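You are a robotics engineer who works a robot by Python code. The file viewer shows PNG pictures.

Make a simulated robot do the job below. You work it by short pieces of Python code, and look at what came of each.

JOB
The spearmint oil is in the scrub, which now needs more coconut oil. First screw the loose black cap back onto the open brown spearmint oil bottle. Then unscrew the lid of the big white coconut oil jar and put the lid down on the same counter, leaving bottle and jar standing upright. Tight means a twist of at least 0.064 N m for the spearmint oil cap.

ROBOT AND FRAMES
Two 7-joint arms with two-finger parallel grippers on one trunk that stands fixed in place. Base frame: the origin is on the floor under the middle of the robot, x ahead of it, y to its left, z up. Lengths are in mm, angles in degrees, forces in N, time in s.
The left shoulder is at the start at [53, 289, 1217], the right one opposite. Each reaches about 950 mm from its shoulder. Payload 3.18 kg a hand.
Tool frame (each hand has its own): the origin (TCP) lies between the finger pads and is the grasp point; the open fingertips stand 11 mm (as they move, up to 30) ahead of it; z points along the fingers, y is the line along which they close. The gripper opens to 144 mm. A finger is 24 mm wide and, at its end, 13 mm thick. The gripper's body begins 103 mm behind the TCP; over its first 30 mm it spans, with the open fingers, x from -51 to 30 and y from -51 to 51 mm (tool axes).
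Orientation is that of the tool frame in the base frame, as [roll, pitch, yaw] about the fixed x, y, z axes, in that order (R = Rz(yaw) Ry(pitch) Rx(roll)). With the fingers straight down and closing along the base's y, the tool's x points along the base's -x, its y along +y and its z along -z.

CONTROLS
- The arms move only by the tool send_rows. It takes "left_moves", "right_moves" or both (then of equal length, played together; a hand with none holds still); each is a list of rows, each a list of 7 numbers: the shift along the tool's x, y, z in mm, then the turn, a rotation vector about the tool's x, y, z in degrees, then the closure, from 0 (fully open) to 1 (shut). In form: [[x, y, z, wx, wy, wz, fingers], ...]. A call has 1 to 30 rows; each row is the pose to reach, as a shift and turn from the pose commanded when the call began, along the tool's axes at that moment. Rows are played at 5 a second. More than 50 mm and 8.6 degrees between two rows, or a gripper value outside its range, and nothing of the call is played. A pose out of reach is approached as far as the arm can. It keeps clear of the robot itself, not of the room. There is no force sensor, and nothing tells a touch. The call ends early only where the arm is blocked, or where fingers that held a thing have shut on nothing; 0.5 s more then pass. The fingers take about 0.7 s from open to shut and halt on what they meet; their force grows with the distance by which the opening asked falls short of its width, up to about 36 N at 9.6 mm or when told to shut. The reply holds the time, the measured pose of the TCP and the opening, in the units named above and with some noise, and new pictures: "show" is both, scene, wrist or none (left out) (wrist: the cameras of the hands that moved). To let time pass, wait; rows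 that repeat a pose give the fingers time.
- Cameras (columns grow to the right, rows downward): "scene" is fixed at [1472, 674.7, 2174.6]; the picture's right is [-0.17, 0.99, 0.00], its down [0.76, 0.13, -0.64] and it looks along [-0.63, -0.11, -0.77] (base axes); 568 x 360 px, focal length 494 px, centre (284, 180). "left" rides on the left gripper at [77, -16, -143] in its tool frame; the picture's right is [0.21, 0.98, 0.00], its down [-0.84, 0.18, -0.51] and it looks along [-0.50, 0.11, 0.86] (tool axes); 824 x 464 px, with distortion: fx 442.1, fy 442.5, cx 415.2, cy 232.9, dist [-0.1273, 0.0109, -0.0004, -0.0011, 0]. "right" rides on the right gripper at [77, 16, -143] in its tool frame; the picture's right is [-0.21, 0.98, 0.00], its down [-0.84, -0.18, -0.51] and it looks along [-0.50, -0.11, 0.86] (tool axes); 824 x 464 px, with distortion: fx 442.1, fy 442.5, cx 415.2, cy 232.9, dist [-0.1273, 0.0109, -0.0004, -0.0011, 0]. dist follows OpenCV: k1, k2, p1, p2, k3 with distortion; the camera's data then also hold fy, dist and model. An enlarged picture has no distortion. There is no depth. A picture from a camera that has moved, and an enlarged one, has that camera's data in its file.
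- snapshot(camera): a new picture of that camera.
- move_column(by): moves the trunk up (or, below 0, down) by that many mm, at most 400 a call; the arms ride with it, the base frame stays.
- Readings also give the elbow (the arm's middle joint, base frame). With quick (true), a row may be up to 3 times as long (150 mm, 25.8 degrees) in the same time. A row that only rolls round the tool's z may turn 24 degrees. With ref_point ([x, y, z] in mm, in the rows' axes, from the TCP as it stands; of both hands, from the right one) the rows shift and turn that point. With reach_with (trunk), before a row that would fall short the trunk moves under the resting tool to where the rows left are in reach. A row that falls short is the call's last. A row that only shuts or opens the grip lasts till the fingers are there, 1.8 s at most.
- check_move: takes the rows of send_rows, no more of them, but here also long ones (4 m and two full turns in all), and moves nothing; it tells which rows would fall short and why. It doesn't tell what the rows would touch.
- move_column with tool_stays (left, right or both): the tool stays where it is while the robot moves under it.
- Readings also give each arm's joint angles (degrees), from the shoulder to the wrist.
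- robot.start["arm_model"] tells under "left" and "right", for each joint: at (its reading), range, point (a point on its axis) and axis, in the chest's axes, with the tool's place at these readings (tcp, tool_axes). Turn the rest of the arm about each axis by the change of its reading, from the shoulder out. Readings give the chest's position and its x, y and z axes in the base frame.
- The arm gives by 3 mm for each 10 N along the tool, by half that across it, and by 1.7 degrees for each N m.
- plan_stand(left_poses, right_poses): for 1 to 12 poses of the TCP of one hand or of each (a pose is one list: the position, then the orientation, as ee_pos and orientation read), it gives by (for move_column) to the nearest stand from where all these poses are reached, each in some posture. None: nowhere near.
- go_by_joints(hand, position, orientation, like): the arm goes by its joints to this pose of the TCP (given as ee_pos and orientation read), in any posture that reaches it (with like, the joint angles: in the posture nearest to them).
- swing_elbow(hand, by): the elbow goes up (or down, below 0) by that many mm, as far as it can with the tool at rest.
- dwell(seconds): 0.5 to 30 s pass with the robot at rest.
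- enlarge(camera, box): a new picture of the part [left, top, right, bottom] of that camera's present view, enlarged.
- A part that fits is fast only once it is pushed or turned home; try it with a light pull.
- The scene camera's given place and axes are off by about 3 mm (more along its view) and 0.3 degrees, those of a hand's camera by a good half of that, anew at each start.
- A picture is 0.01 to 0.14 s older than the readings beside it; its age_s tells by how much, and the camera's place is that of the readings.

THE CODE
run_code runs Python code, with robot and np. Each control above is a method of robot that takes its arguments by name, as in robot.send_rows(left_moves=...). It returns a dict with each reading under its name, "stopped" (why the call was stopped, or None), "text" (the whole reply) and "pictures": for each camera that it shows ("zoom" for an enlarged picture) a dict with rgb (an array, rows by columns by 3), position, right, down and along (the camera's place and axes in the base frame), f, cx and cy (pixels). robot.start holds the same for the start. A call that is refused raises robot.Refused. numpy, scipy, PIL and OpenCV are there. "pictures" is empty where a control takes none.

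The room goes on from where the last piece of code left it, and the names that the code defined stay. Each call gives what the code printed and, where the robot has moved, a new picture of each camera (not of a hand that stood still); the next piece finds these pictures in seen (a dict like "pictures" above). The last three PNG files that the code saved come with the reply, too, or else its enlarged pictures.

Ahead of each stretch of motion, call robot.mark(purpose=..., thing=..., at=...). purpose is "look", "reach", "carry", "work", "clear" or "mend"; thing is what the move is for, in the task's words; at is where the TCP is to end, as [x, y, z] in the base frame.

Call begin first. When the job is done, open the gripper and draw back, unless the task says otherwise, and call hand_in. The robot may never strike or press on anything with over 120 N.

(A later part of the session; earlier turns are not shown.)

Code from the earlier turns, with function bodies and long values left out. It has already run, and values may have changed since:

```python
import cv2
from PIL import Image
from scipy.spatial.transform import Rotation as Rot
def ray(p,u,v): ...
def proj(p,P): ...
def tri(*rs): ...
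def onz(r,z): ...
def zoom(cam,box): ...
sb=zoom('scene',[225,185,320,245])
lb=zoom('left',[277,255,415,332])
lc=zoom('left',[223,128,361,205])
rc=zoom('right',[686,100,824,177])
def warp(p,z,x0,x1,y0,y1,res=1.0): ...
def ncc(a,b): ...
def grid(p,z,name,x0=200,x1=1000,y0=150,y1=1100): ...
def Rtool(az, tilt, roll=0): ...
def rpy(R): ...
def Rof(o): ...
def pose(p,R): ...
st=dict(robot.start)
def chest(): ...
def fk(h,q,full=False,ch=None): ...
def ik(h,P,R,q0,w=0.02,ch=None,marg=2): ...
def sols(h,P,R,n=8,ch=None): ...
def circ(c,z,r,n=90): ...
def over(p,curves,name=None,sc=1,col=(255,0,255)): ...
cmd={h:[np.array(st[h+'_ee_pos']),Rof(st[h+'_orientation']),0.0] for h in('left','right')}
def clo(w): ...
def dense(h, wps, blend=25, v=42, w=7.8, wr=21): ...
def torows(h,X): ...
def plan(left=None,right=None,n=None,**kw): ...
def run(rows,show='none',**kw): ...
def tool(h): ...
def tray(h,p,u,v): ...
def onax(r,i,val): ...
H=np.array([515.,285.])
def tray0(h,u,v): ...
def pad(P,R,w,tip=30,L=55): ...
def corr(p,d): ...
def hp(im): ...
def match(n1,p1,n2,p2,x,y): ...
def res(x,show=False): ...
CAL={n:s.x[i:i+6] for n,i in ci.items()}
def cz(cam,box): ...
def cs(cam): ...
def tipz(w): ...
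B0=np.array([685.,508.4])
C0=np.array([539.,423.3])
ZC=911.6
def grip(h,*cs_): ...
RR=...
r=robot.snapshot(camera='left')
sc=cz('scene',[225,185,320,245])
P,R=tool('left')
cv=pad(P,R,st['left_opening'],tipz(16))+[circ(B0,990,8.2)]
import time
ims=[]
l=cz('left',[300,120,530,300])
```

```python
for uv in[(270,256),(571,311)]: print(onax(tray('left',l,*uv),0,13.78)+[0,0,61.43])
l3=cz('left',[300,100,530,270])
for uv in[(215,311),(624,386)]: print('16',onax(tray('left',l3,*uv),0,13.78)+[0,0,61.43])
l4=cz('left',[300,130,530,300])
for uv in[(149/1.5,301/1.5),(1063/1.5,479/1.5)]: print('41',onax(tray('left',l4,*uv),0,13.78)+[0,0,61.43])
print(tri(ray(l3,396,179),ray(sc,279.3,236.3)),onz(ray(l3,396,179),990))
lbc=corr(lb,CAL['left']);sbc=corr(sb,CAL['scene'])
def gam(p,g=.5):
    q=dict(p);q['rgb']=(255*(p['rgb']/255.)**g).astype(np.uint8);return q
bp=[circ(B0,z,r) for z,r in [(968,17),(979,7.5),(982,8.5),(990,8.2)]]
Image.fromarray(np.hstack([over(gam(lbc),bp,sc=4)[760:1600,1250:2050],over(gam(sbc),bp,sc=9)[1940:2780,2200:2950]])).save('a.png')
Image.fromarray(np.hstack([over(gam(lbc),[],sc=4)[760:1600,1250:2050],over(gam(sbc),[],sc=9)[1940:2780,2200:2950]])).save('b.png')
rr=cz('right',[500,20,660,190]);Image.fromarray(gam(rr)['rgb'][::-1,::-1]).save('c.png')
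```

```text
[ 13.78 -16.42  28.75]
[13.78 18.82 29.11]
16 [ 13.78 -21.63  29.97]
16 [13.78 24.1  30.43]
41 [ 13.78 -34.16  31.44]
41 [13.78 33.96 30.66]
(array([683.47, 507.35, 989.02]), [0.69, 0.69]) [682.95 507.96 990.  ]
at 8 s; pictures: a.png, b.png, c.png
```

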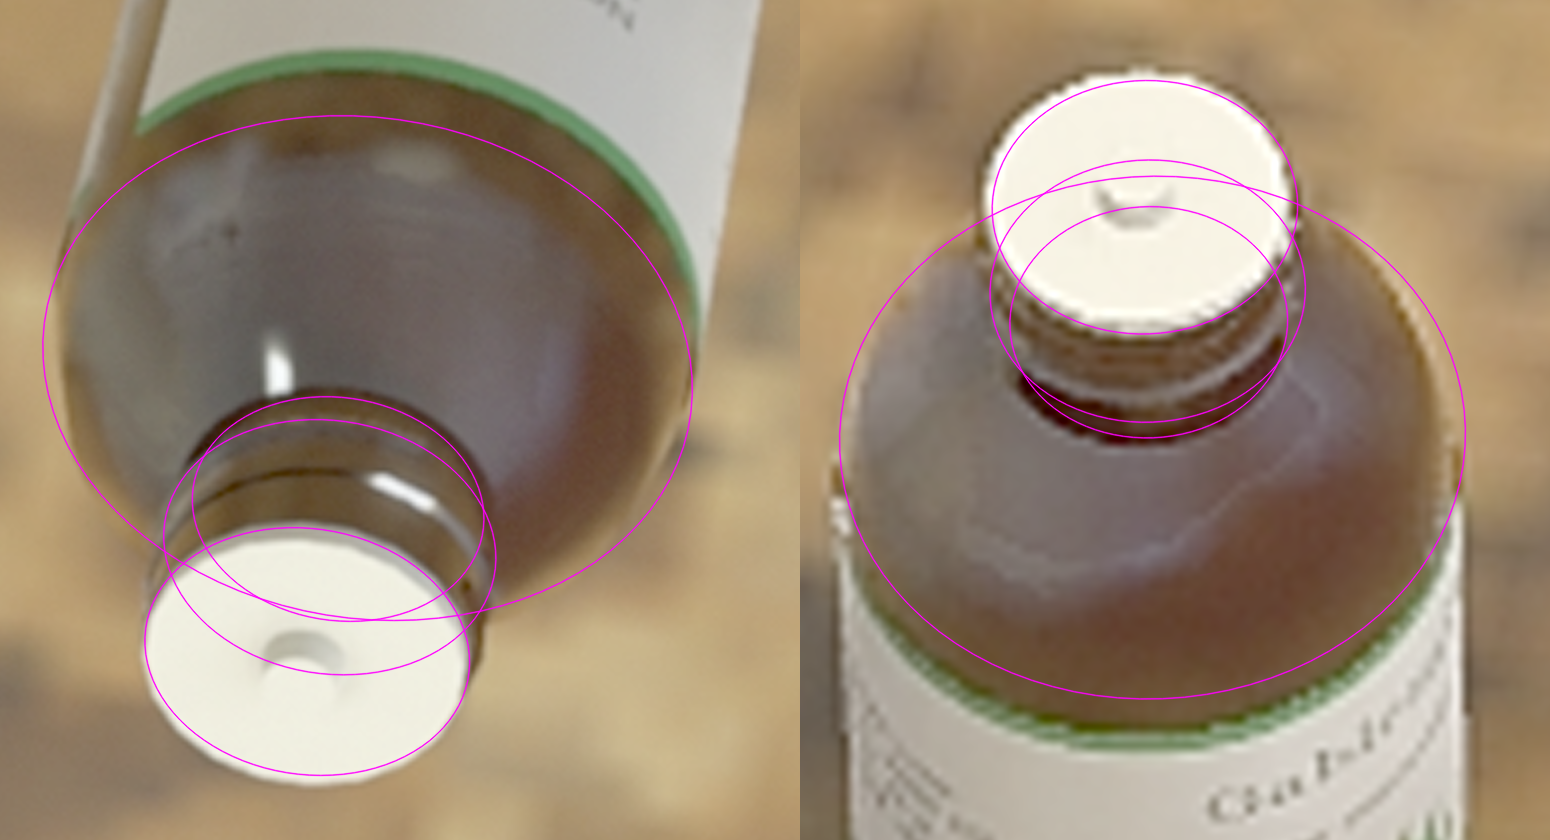

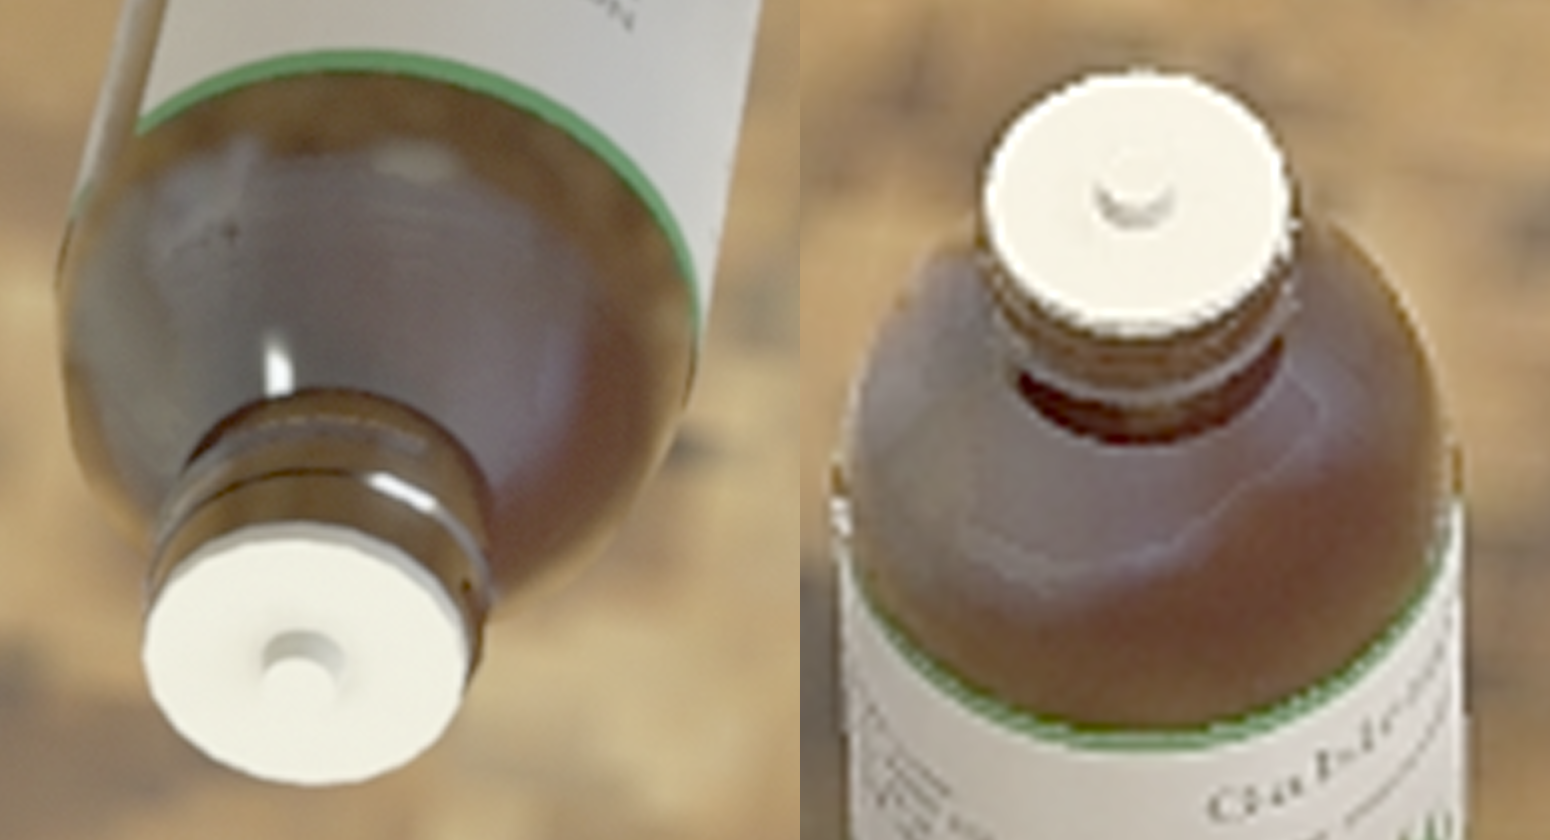

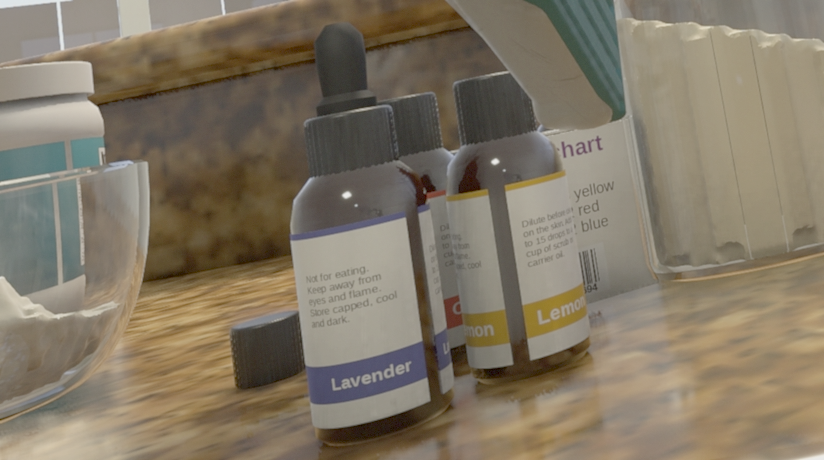

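```python
def tipz(w): return 30-82.9+np.sqrt(82.9**2-(w/2+14.8-34)**2)
def run(rows,show='none',**kw):
    r=robot.send_rows(show=show,**rows,**kw)
    for k,v in rows.items():
        h=k.split('_')[0];P,R,g=cmd[h];x=np.array(v[-1])
        cmd[h]=[P+R@x[:3],R@Rot.from_rotvec(x[3:6],degrees=True).as_matrix(),x[6]]
    st.update({k:v for k,v in r.items() if k!='pictures'})
    print(' | '.join(s for s in r['text'].split('\n') if not s.startswith(('chest','trunk','left_elbow','right_elbow'))));print('  stopped',r['stopped'],'cmd',{h:(cmd[h][0],np.array(rpy(cmd[h][1]))) for h in cmd})
    return r
robot.mark(purpose='mend',thing='spearmint oil bottle',at=[683,508,1011])
grip('left',clo(36))
run(plan(left=[([683.5,507.8,1012],None,None)],v=16,blend=6))
grip('left',1.0)
l=cz('left',[345,150,483,240]);sc=cz('scene',[225,185,320,245])
```

```text
t: 8.6 | left_ee_pos: [682.0, 508.0, 1043.9] | left_orientation: [179.9, 0.0, 180.0] | left_opening: 36.0 | left_joint angles: [-63.6, 146.9, 35.7, 45.2, -76.0, 96.4, 148.6] | right_ee_pos: [586.5, 113.3, 1002.2] | right_orientation: [179.6, 68.1, -120.4] | right_opening: 75.5 | right_joint angles: [79.8, 24.5, -96.0, 104.6, -162.7, 29.2, -128.9] | left joints allow a turn about the tool's z of: [320.0, -20.0]
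  stopped None cmd {'left': (array([ 682. ,  507.8, 1045. ]), array([180.,   0., 180.])), 'right': (array([ 586.  ,  114.67, 1001.21]), array([ 180.,   68., -120.]))}
t: 9.7 | left_ee_pos: [682.4, 507.2, 1011.1] | left_orientation: [179.9, 0.0, 180.0] | left_opening: 36.0 | left_joint angles: [-66.2, 146.5, 36.1, 46.2, -74.8, 92.2, 150.9] | right_ee_pos: [586.5, 113.2, 1002.3] | right_orientation: [179.6, 68.1, -120.4] | right_opening: 75.5 | right_joint angles: [79.8, 24.5, -96.1, 104.6, -162.7, 29.2, -128.9] | left joints allow a turn about the tool's z of: [320.0, -20.0]
  stopped None cmd {'left': (array([ 683.5,  507.8, 1012. ]), array([180.,   0., 180.])), 'right': (array([ 586.  ,  114.67, 1001.21]), array([ 180.,   68., -120.]))}
t: 10.5 | left_ee_pos: [682.3, 507.6, 1010.8] | left_orientation: [179.7, -0.1, 180.0] | left_opening: 15.8 | left_joint angles: [-66.2, 146.5, 36.0, 46.3, -74.9, 92.2, 151.0] | right_ee_pos: [586.5, 113.3, 1002.2] | right_orientation: [179.6, 68.1, -120.4] | right_opening: 75.5 | right_joint angles: [79.8, 24.5, -96.0, 104.6, -162.7, 29.2, -128.9] | left joints allow a turn about the tool's z of: [320.0, -20.0]
  stopped None cmd {'left': (array([ 683.5,  507.8, 1012. ]), array([180.,   0., 180.])), 'right': (array([ 586.  ,  114.67, 1001.21]), array([ 180.,   68., -120.]))}
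at 11 s; pictures: scene, left, 079_zoom.png, 080_zoom.png
```

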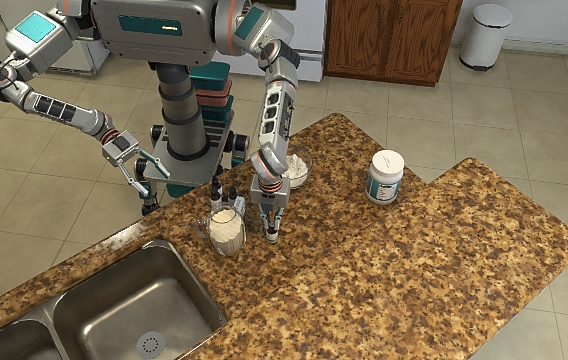

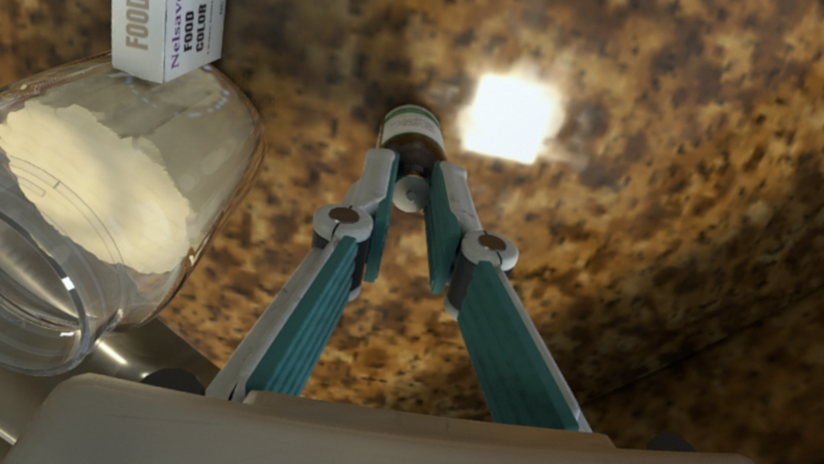

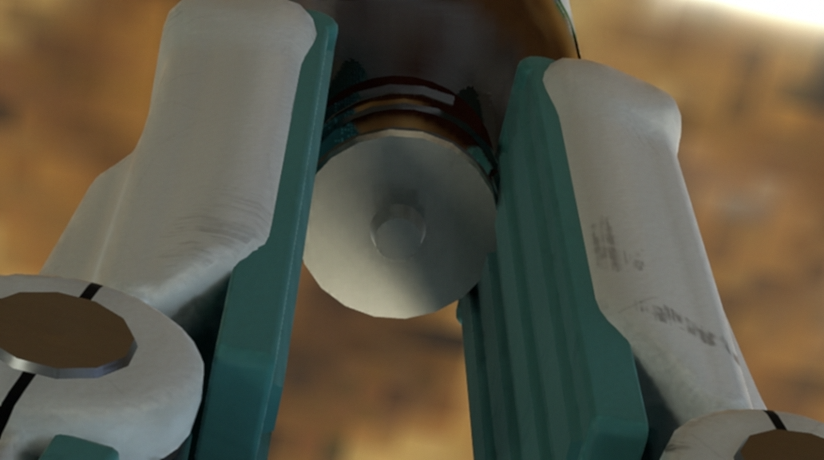

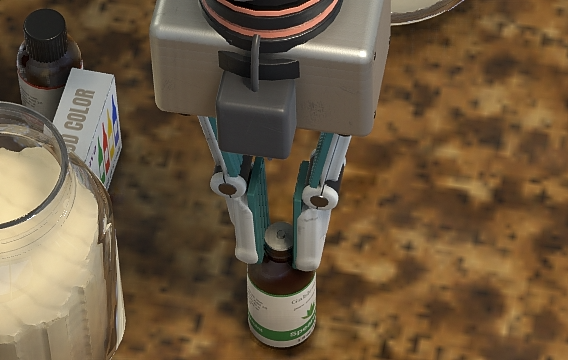

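```python
lg=cz('left',[345,100,483,240])
robot.mark(purpose='carry',thing='spearmint oil bottle',at=[515,285,1145])
run(plan(left=[([683,507.8,1035],None,None)],v=12,blend=4))
l=cz('left',[345,100,483,240]);sc=cz('scene',[225,185,320,245])
```

```text
t: 11.9 | left_ee_pos: [683.1, 506.6, 1034.2] | left_orientation: [179.8, -0.1, 180.0] | left_opening: 15.8 | left_joint angles: [-64.2, 147.2, 35.0, 45.3, -74.8, 95.0, 149.1] | right_ee_pos: [586.5, 113.3, 1002.1] | right_orientation: [179.7, 67.9, -120.6] | right_opening: 75.5 | right_joint angles: [79.8, 24.5, -96.0, 104.6, -162.7, 29.2, -128.9] | left joints allow a turn about the tool's z of: [320.0, -20.0]
  stopped None cmd {'left': (array([ 683. ,  507.8, 1035. ]), array([180.,   0., 180.])), 'right': (array([ 586.  ,  114.67, 1001.21]), array([ 180.,   68., -120.]))}
at 12 s; pictures: scene, left, 082_zoom.png, 084_zoom.png, 085_zoom.png
```

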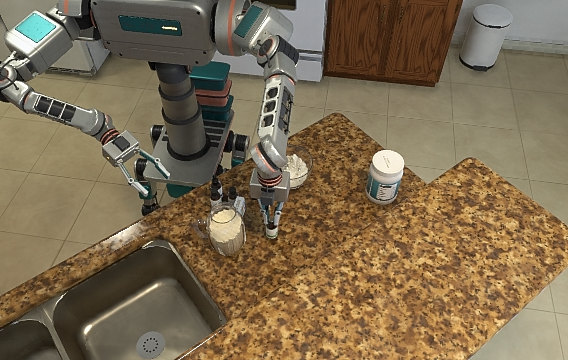

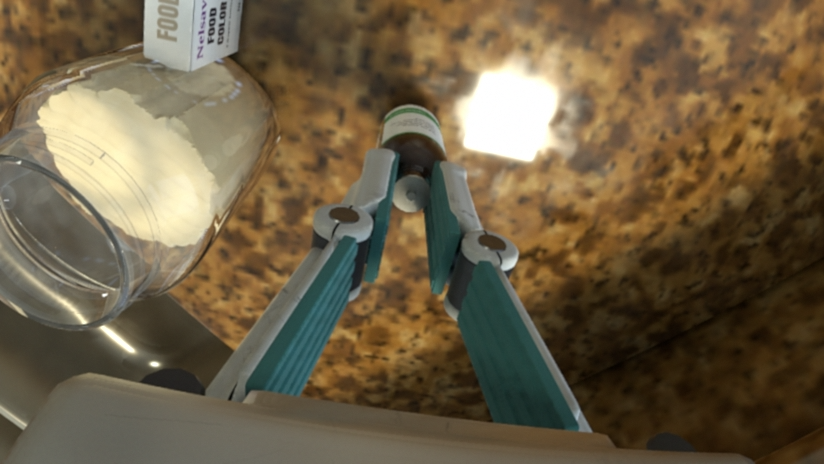

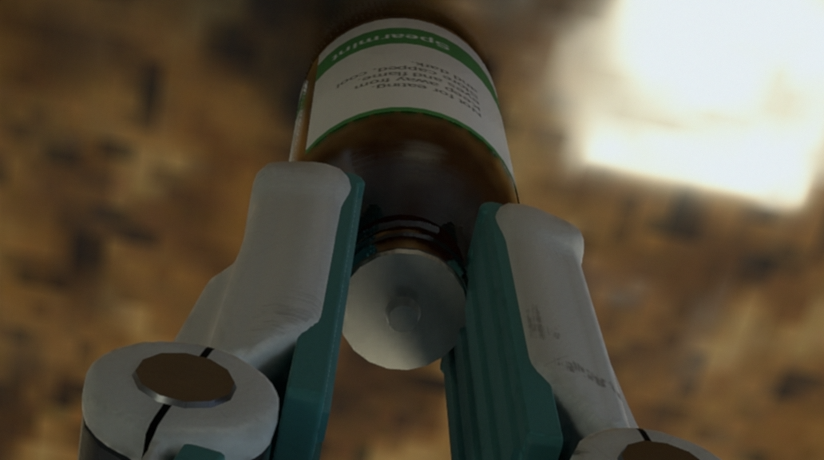

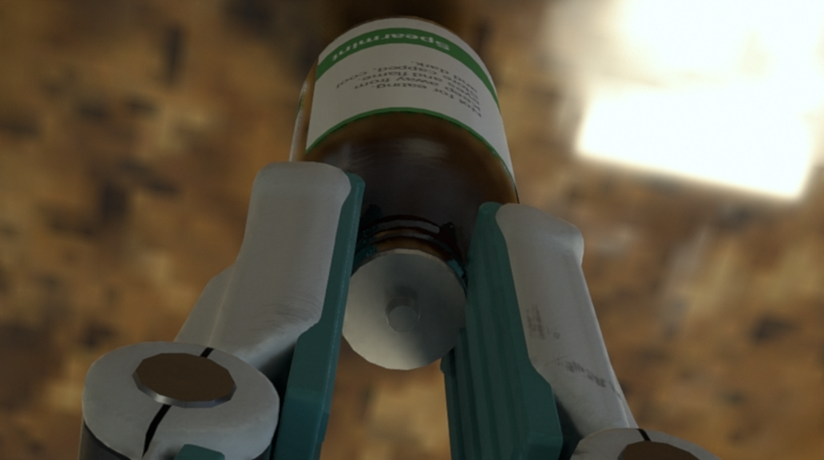

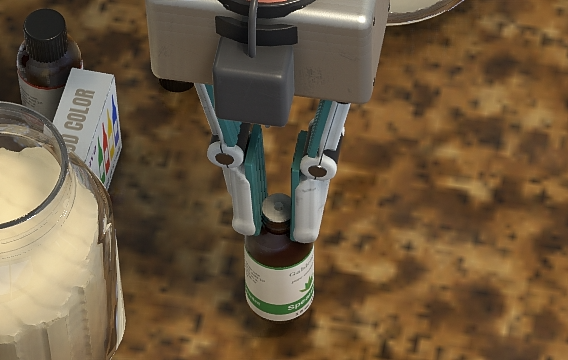

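```python
G=np.r_[H,1076]-RR[:,2]*10
rows=plan(left=[([668,500,1150],None,None),([*H,1147],Rtool(145,90),None)],right=[(G-RR[:,2]*62,RR,clo(70))],v=32)
t=robot.check_move(**rows)['text'];print(t,len(rows['left_moves']))
if t.startswith('every'):
    run(rows)
    rz=cz('right',[250,100,560,420]);sc=cz('scene',[165,115,260,185])
    P,R=tool('left');bt=P+R@[-1,0,20.8];print(bt)
    bp=[circ(bt,bt[2]+z,r) for z,r in [(-78.4,17),(-22,17),(0,8.2)]]+pad(*tool('right'),70,tipz(70))
    over(rz,bp,'a.png',1.5);over(sc,bp,'b.png',2)
```

```text
every row is in reach 15
t: 15.3 | left_ee_pos: [514.3, 284.3, 1148.0] | left_orientation: [-179.9, 0.1, 145.0] | left_opening: 15.8 | left_joint angles: [-38.8, 140.6, 49.2, 100.6, -83.8, 97.2, 159.8] | right_ee_pos: [493.2, 218.5, 1092.5] | right_orientation: [-179.2, 78.0, -106.5] | right_opening: 69.2 | right_joint angles: [75.2, 14.9, -85.3, 107.7, -159.1, 29.3, -139.1] | left joints allow a turn about the tool's z of: [330.0, -10.0] | right joints allow a turn about the tool's z of: [140.0, -40.0]
  stopped None cmd {'left': (array([ 515.,  285., 1147.]), array([180.,   0., 145.])), 'right': (array([ 494.41,  217.65, 1090.97]), array([ 180.,   78., -107.]))}
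[ 515.13  283.68 1127.2 ]
at 15 s; pictures: scene, right, left, a.png, b.png
```

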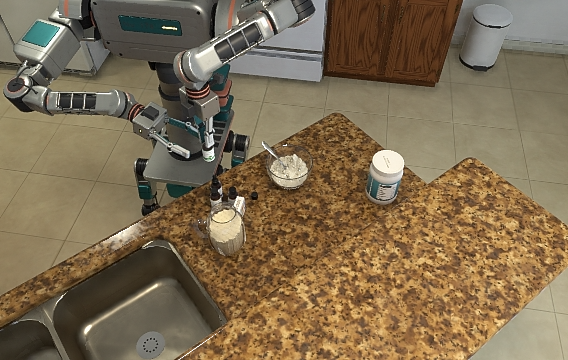

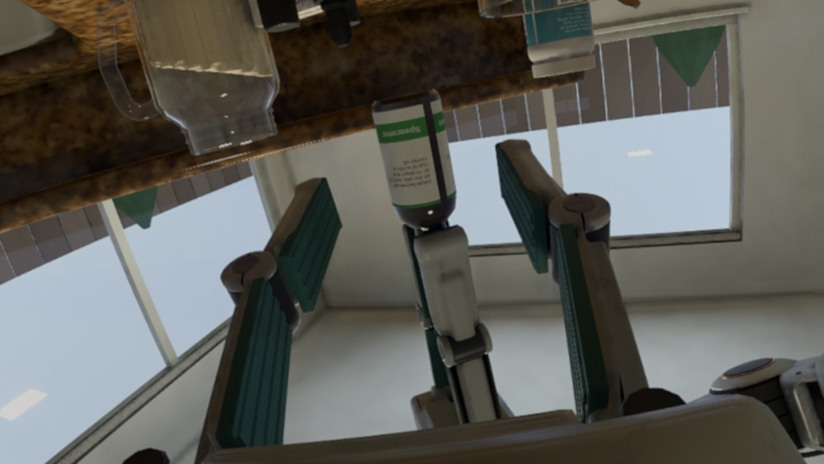

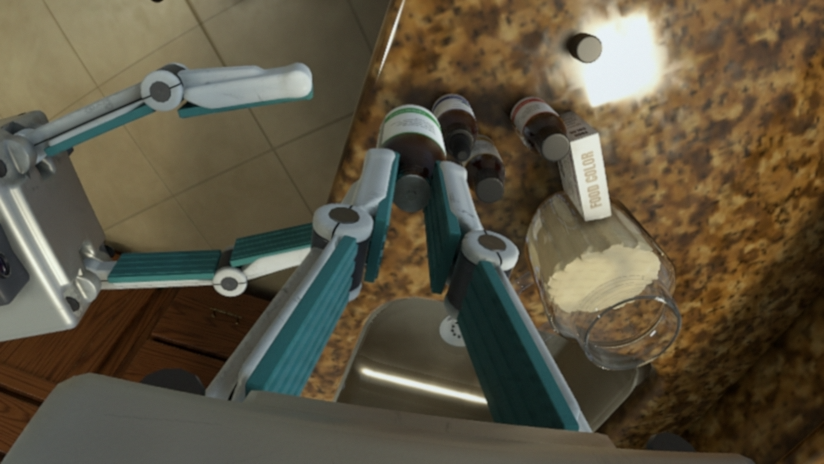

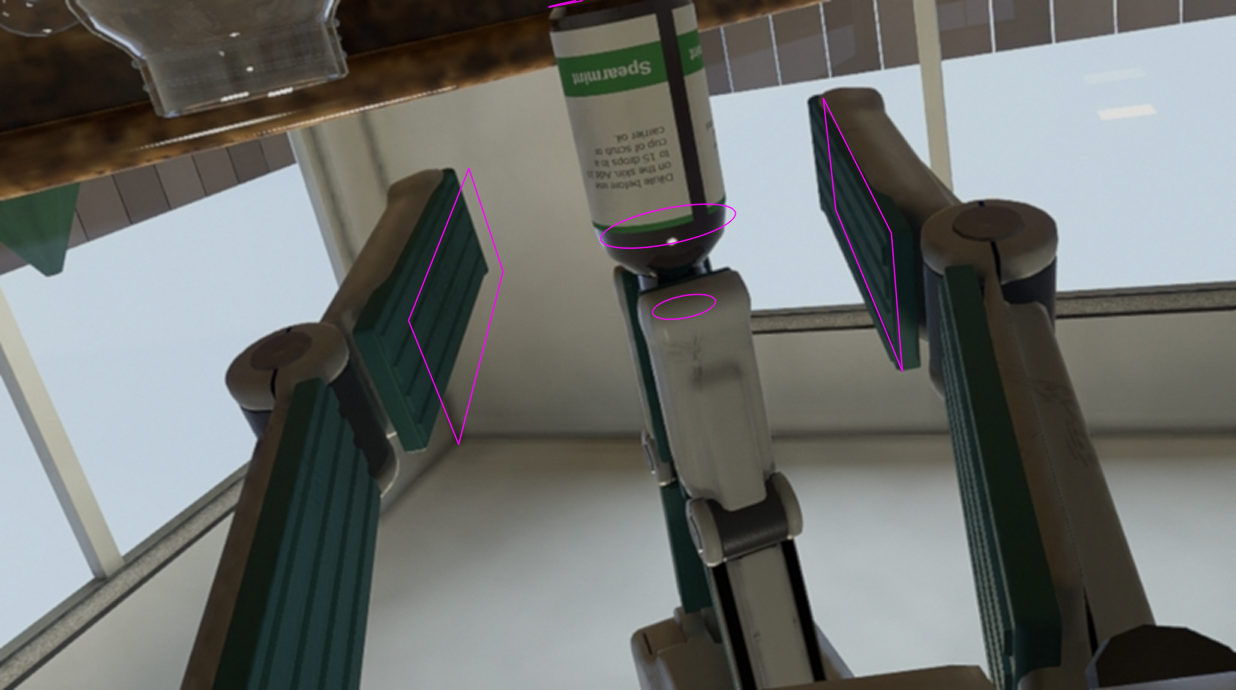

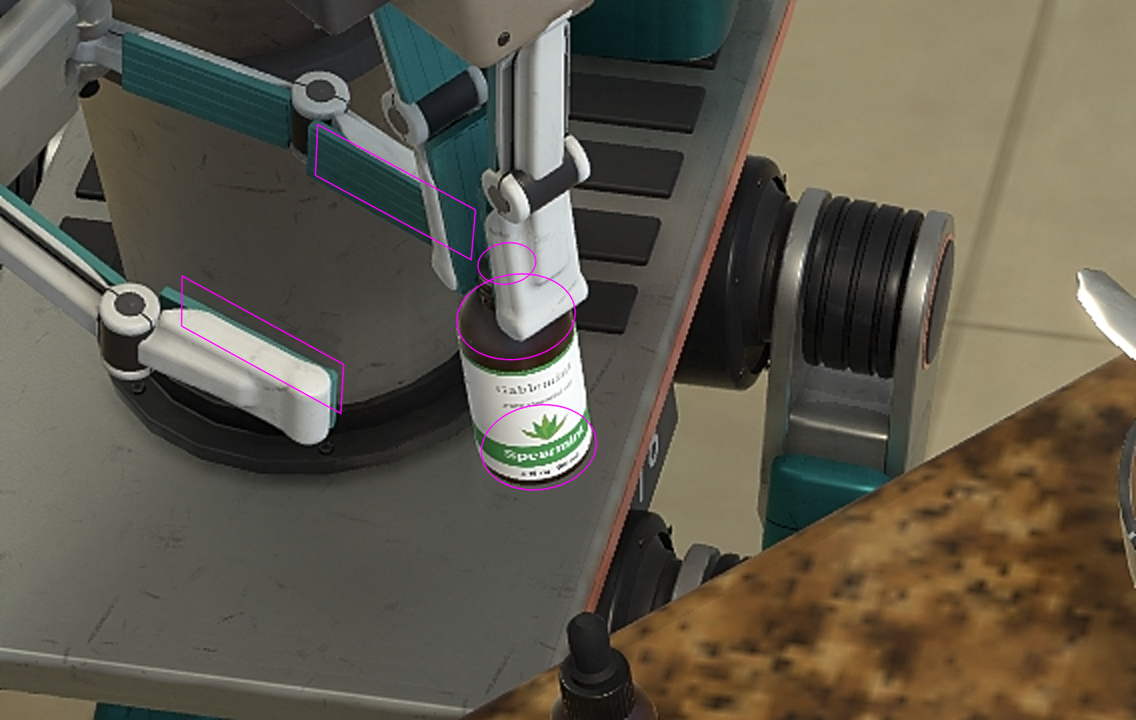

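```python
G=np.array([516.0,283.0,1075.5])-RR[:,2]*10
robot.mark(purpose='reach',thing='spearmint oil bottle',at=[float(v) for v in G])
run(plan(right=[(G,None,clo(54))],v=20,blend=8))
grip('right',1.0)
rz=cz('right',[270,100,560,400]);sc=cz('scene',[165,115,260,185]);l=cz('left',[320,60,510,240])
```

```text
t: 16.9 | left_ee_pos: [514.2, 284.6, 1148.2] | left_orientation: [180.0, 0.1, 145.0] | left_opening: 15.8 | left_joint angles: [-38.8, 140.6, 49.2, 100.6, -83.8, 97.3, 159.7] | right_ee_pos: [512.8, 273.4, 1079.2] | right_orientation: [-179.3, 78.0, -106.3] | right_opening: 54.8 | right_joint angles: [75.1, 6.1, -86.5, 96.0, -157.8, 25.5, -139.4] | right joints allow a turn about the tool's z of: [100.0, -40.0]
  stopped None cmd {'left': (array([ 515.,  285., 1147.]), array([180.,   0., 145.])), 'right': (array([ 513.14,  273.65, 1077.58]), array([ 180.,   78., -107.]))}
t: 18.0 | left_ee_pos: [514.3, 284.5, 1148.4] | left_orientation: [-180.0, 0.1, 144.7] | left_opening: 15.8 | left_joint angles: [-38.7, 140.5, 49.2, 100.6, -83.9, 97.2, 159.7] | right_ee_pos: [513.7, 274.5, 1079.7] | right_orientation: [-179.3, 77.9, -106.2] | right_opening: 32.7 | right_joint angles: [75.1, 6.1, -86.5, 96.0, -157.8, 25.6, -139.5] | right joints allow a turn about the tool's z of: [100.0, -40.0]
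  stopped None cmd {'left': (array([ 515.,  285., 1147.]), array([180.,   0., 145.])), 'right': (array([ 513.14,  273.65, 1077.58]), array([ 180.,   78., -107.]))}
at 18 s; pictures: scene, right, 094_zoom.png, 095_zoom.png, 096_zoom.png
```

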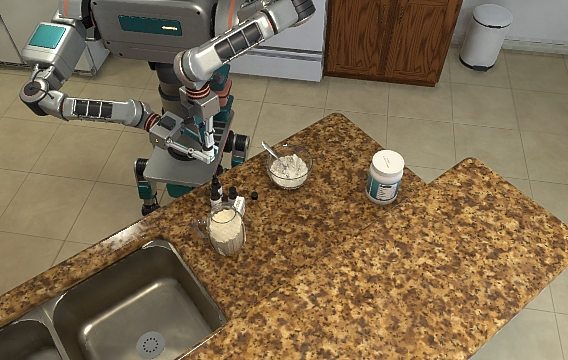

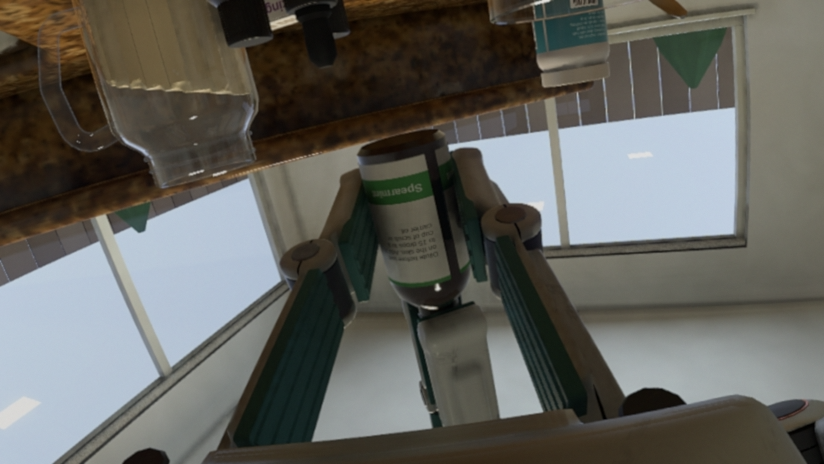

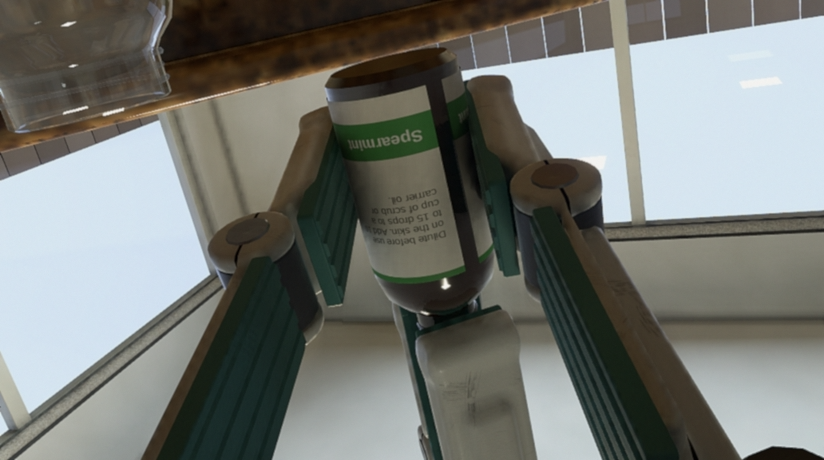

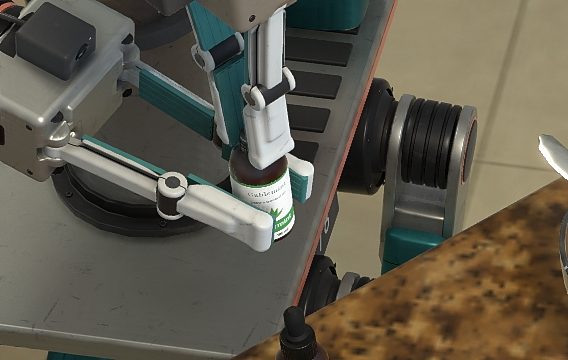

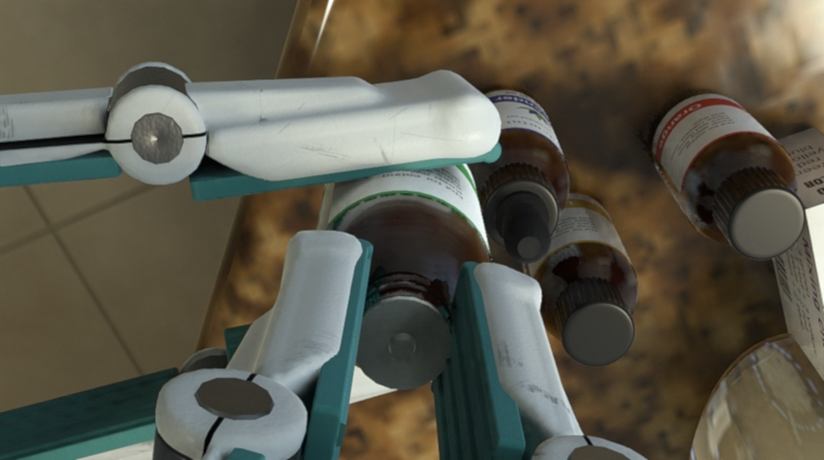

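```python
rz=cz('right',[340,120,490,260])
Image.fromarray(cv2.resize(gam(rz,.6)['rgb'],None,fx=1.7,fy=1.7,interpolation=cv2.INTER_CUBIC)).save('a.png')
sc=cz('scene',[165,115,260,185]);Image.fromarray(cv2.resize(sc['rgb'][110:290,170:350],None,fx=5,fy=5,interpolation=cv2.INTER_CUBIC)).save('b.png')
```

```text
at 18 s; pictures: a.png, b.png
```

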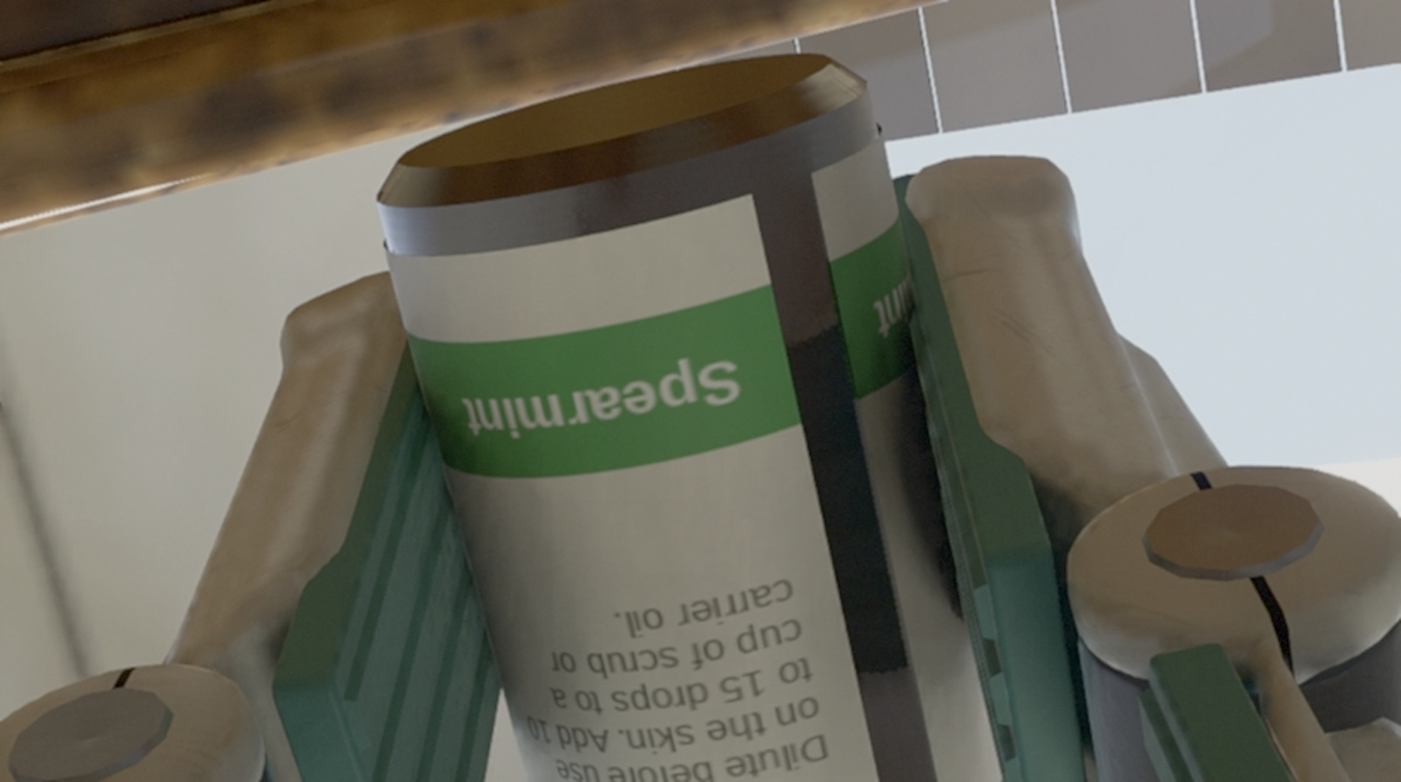

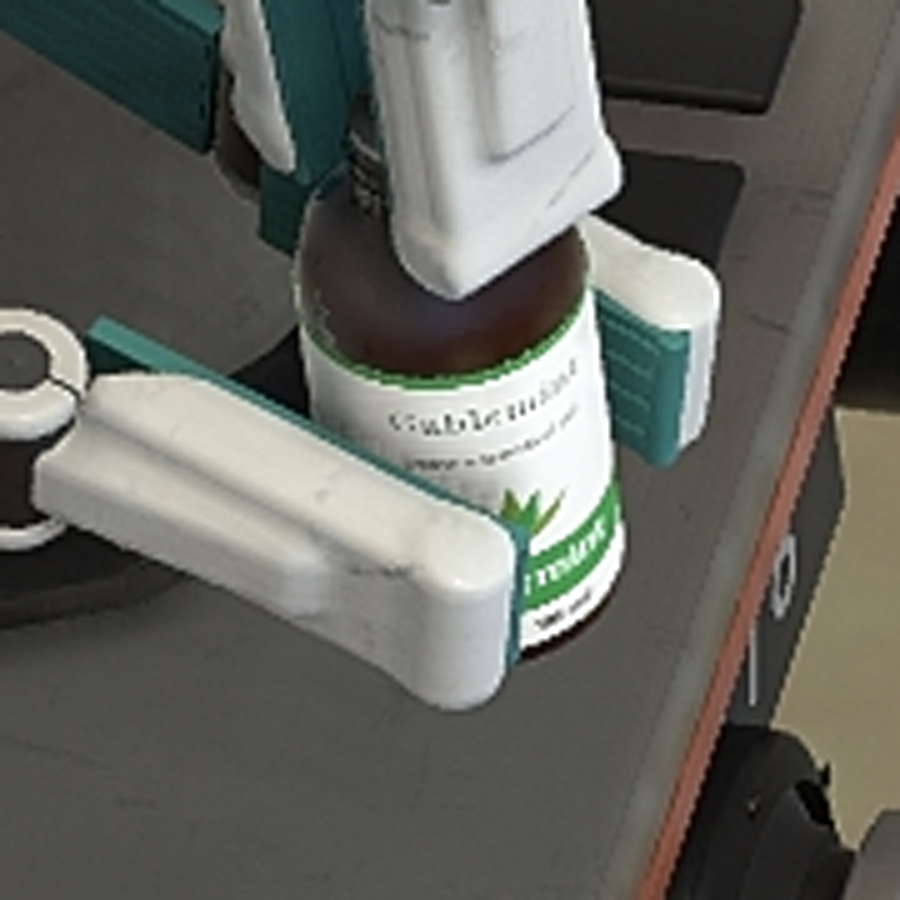

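```python
robot.mark(purpose='clear',thing='spearmint oil bottle',at=[515,290,1185])
grip('left',clo(44))
l_open=cz('left',[345,150,483,240]);T_open=tool('left')
robot.mark(purpose='reach',thing='black cap',at=[539,423,985])
rows=plan(left=[([516,290,1188],None,None),([536,405,1170],None,None),([*C0,1080],None,None),([*C0,985],None,None)],v=36,blend=16)
t=robot.check_move(**rows)['text'];print(t,len(rows['left_moves']))
if t.startswith('every') and st['right_opening']>31:
    run(rows)
    l=cz('left',[320,100,510,240]);rz=cz('right',[360,230,500,370]);sc=cz('scene',[225,165,320,225])
```

```text
t: 18.8 | left_ee_pos: [514.2, 284.6, 1148.4] | left_orientation: [-180.0, 0.1, 144.7] | left_opening: 43.5 | left_joint angles: [-38.7, 140.5, 49.2, 100.6, -83.9, 97.2, 159.7] | right_ee_pos: [514.2, 274.3, 1079.6] | right_orientation: [-179.3, 78.0, -106.4] | right_opening: 32.7 | right_joint angles: [75.1, 6.1, -86.5, 96.0, -157.8, 25.6, -139.4] | left joints allow a turn about the tool's z of: [330.0, -10.0]
  stopped None cmd {'left': (array([ 515.,  285., 1147.]), array([180.,   0., 145.])), 'right': (array([ 513.14,  273.65, 1077.58]), array([ 180.,   78., -107.]))}
every row is in reach 12
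t: 21.8 | left_ee_pos: [537.9, 422.6, 984.9] | left_orientation: [-180.0, 0.1, 144.7] | left_opening: 43.5 | left_joint angles: [-51.1, 126.9, 39.4, 98.9, -93.7, 82.4, 153.5] | right_ee_pos: [514.0, 274.5, 1079.5] | right_orientation: [-179.4, 78.0, -106.3] | right_opening: 32.7 | right_joint angles: [75.0, 6.1, -86.5, 96.0, -157.9, 25.5, -139.4] | left joints allow a turn about the tool's z of: [320.0, -20.0]
  stopped None cmd {'left': (array([539. , 423.3, 985. ]), array([180.,   0., 145.])), 'right': (array([ 513.14,  273.65, 1077.58]), array([ 180.,   78., -107.]))}
at 22 s; pictures: scene, left, 104_zoom.png, 105_zoom.png, 106_zoom.png
```

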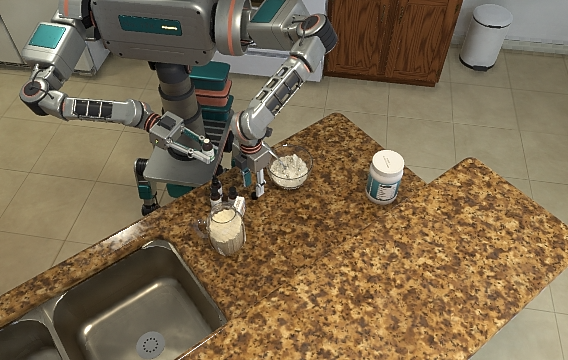

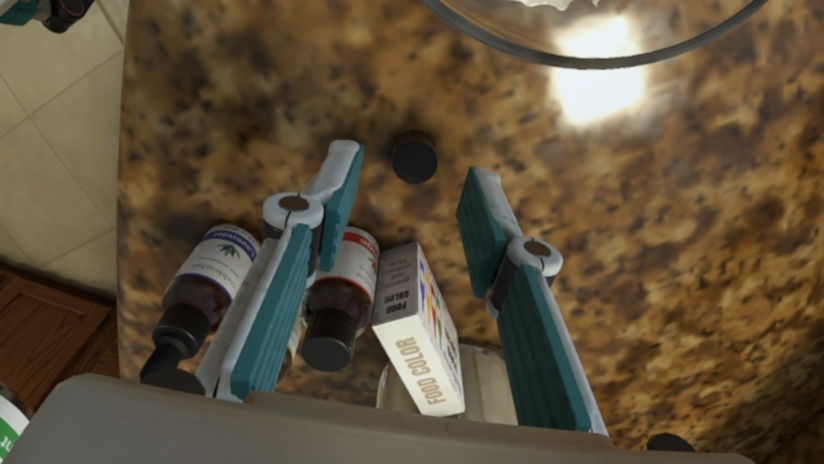

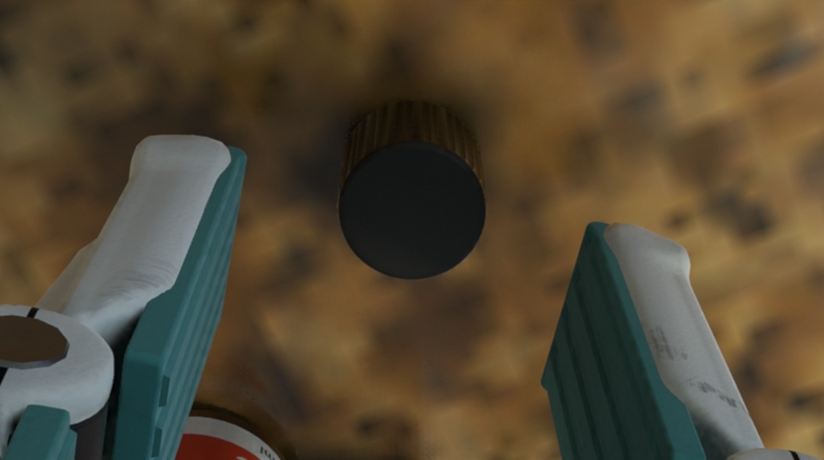

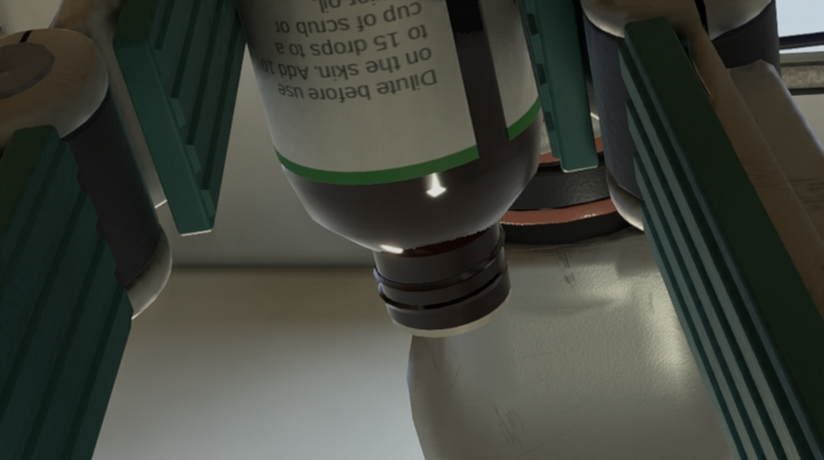

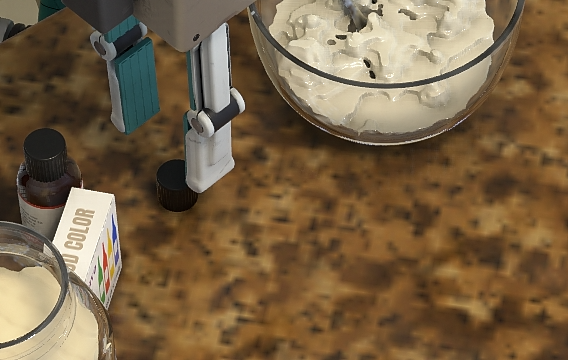

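```python
rz_bare=rz
lcap=l
X,e=tri(ray(sbc,177,54),ray(corr(lc,CAL['left']),412,255),ray(corr(rc,CAL['right']),615,260),ray(l,412,210),ray(l,412,210));print(X,e)
P,R=tool('left');X=onz(ray(l,412,210),X[2]);print(X,R.T@(X-P))
over(gam(l),[circ(X,X[2],10.6),circ(X,ZC,10.6),circ(X,X[2]-17,10.6)],'a.png',2)
print(tri(ray(l,412,210),ray(corr(rc,CAL['right']),615,260)),tri(ray(l,412,210),ray(sbc,177,54)))
sb3=cz('scene',[165,115,260,185]);Image.fromarray(cv2.resize(sb3['rgb'],None,fx=2,fy=2,interpolation=cv2.INTER_CUBIC)).save('b.png')
```

```text
[538.41 423.76 930.55] [0.3, 0.88, 1.12, 1.02, 1.02]
[537.53 424.42 930.55] [ 1.45  1.27 54.35]
(array([538.79, 424.14, 930.02]), [1.01, 1.01]) (array([537.86, 423.8 , 929.79]), [0.49, 0.49])
at 22 s; pictures: a.png, b.png
```

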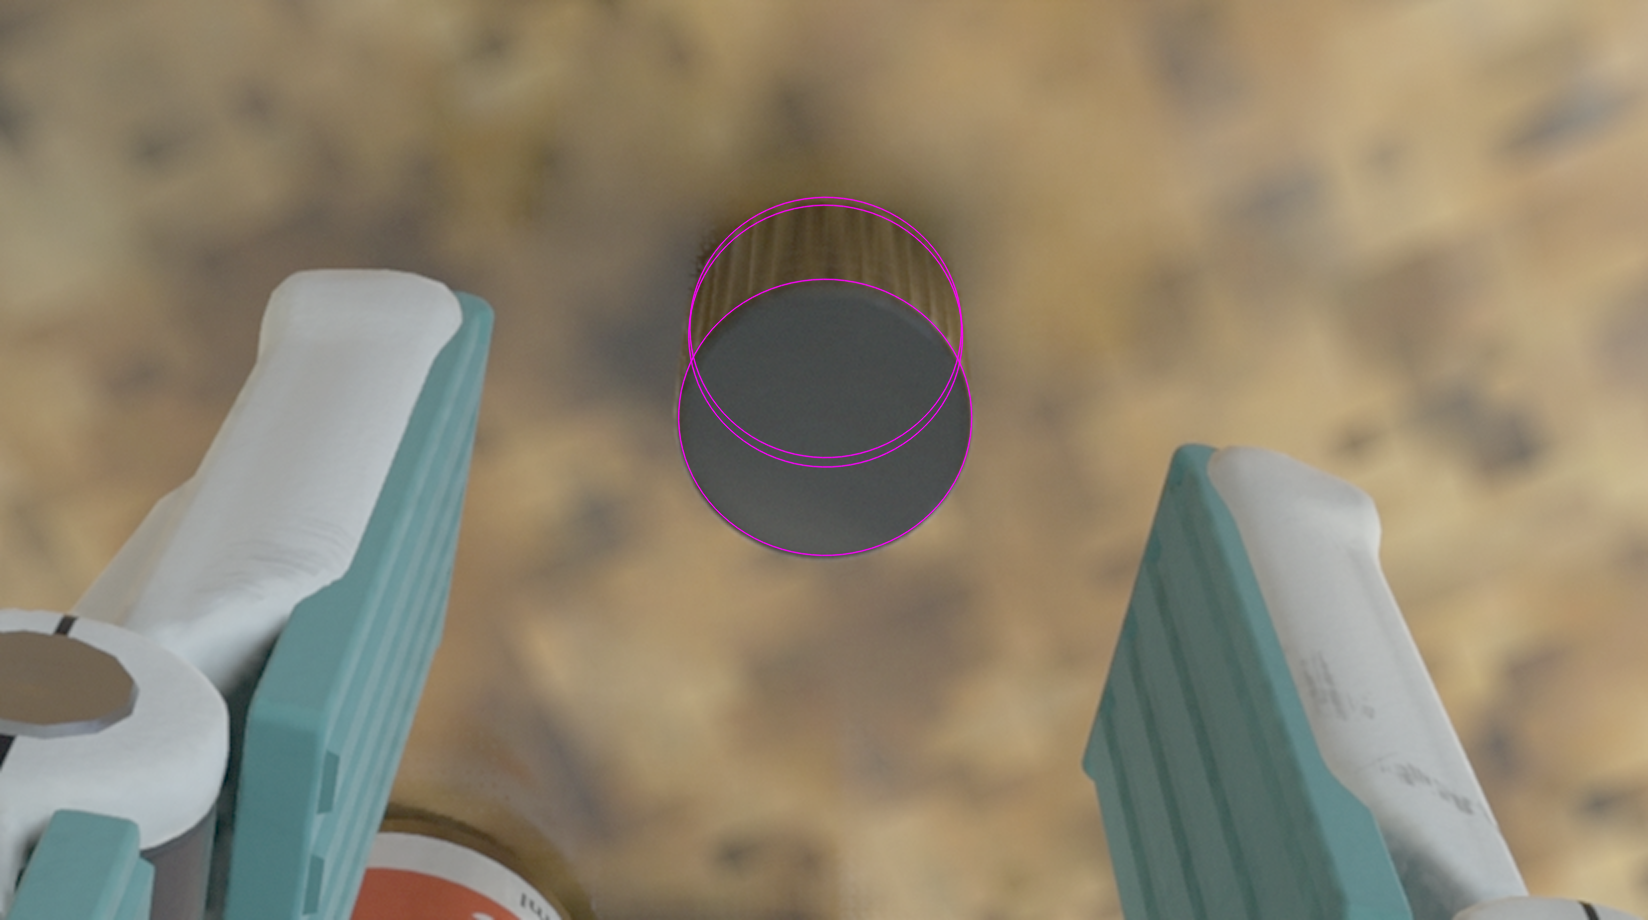

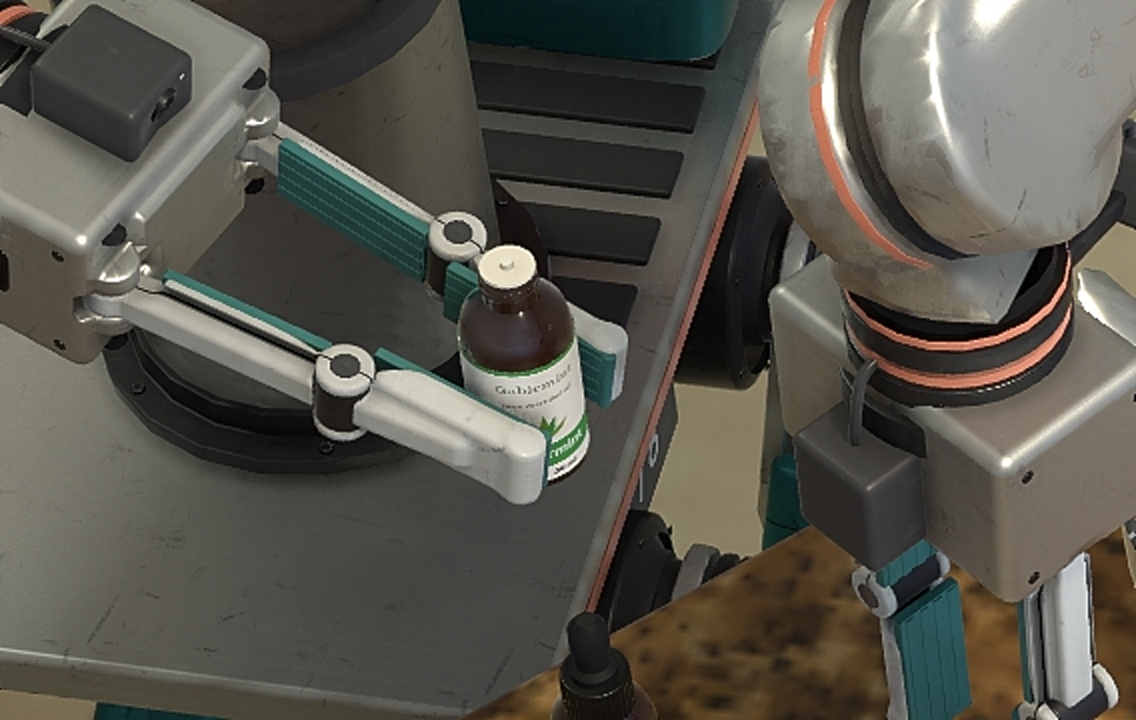

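```python
robot.mark(purpose='reach',thing='black cap',at=[539,424.5,947.5])
run(plan(left=[([539,424.5,947.5],None,clo(36))],v=16,blend=6))
grip('left',clo(16.5))
l=cz('left',[345,130,483,240]);Tcap=tool('left');lcap2=l
P,R=Tcap
over(gam(l),[circ(P,930.3,10.6)],'a.png',1.5);
```

```text
t: 23.0 | left_ee_pos: [537.3, 424.2, 947.3] | left_orientation: [-180.0, 0.1, 144.7] | left_opening: 36.3 | left_joint angles: [-55.1, 127.0, 38.8, 98.7, -94.1, 77.5, 155.8] | right_ee_pos: [513.9, 274.4, 1079.7] | right_orientation: [-179.2, 78.1, -106.3] | right_opening: 32.7 | right_joint angles: [75.0, 6.1, -86.5, 96.0, -157.9, 25.5, -139.4] | left joints allow a turn about the tool's z of: [320.0, -10.0]
  stopped None cmd {'left': (array([539. , 424.5, 947.5]), array([180.,   0., 145.])), 'right': (array([ 513.14,  273.65, 1077.58]), array([ 180.,   78., -107.]))}
t: 23.8 | left_ee_pos: [537.3, 424.3, 946.9] | left_orientation: [-180.0, 0.1, 144.7] | left_opening: 21.6 | left_joint angles: [-55.2, 127.0, 38.9, 98.7, -94.1, 77.5, 155.8] | right_ee_pos: [513.9, 274.4, 1079.6] | right_orientation: [-179.3, 78.0, -106.3] | right_opening: 32.7 | right_joint angles: [75.0, 6.1, -86.5, 96.0, -157.9, 25.5, -139.4] | left joints allow a turn about the tool's z of: [320.0, -10.0]
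  stopped None cmd {'left': (array([539. , 424.5, 947.5]), array([180.,   0., 145.])), 'right': (array([ 513.14,  273.65, 1077.58]), array([ 180.,   78., -107.]))}
at 24 s; pictures: scene, left, a.png
```

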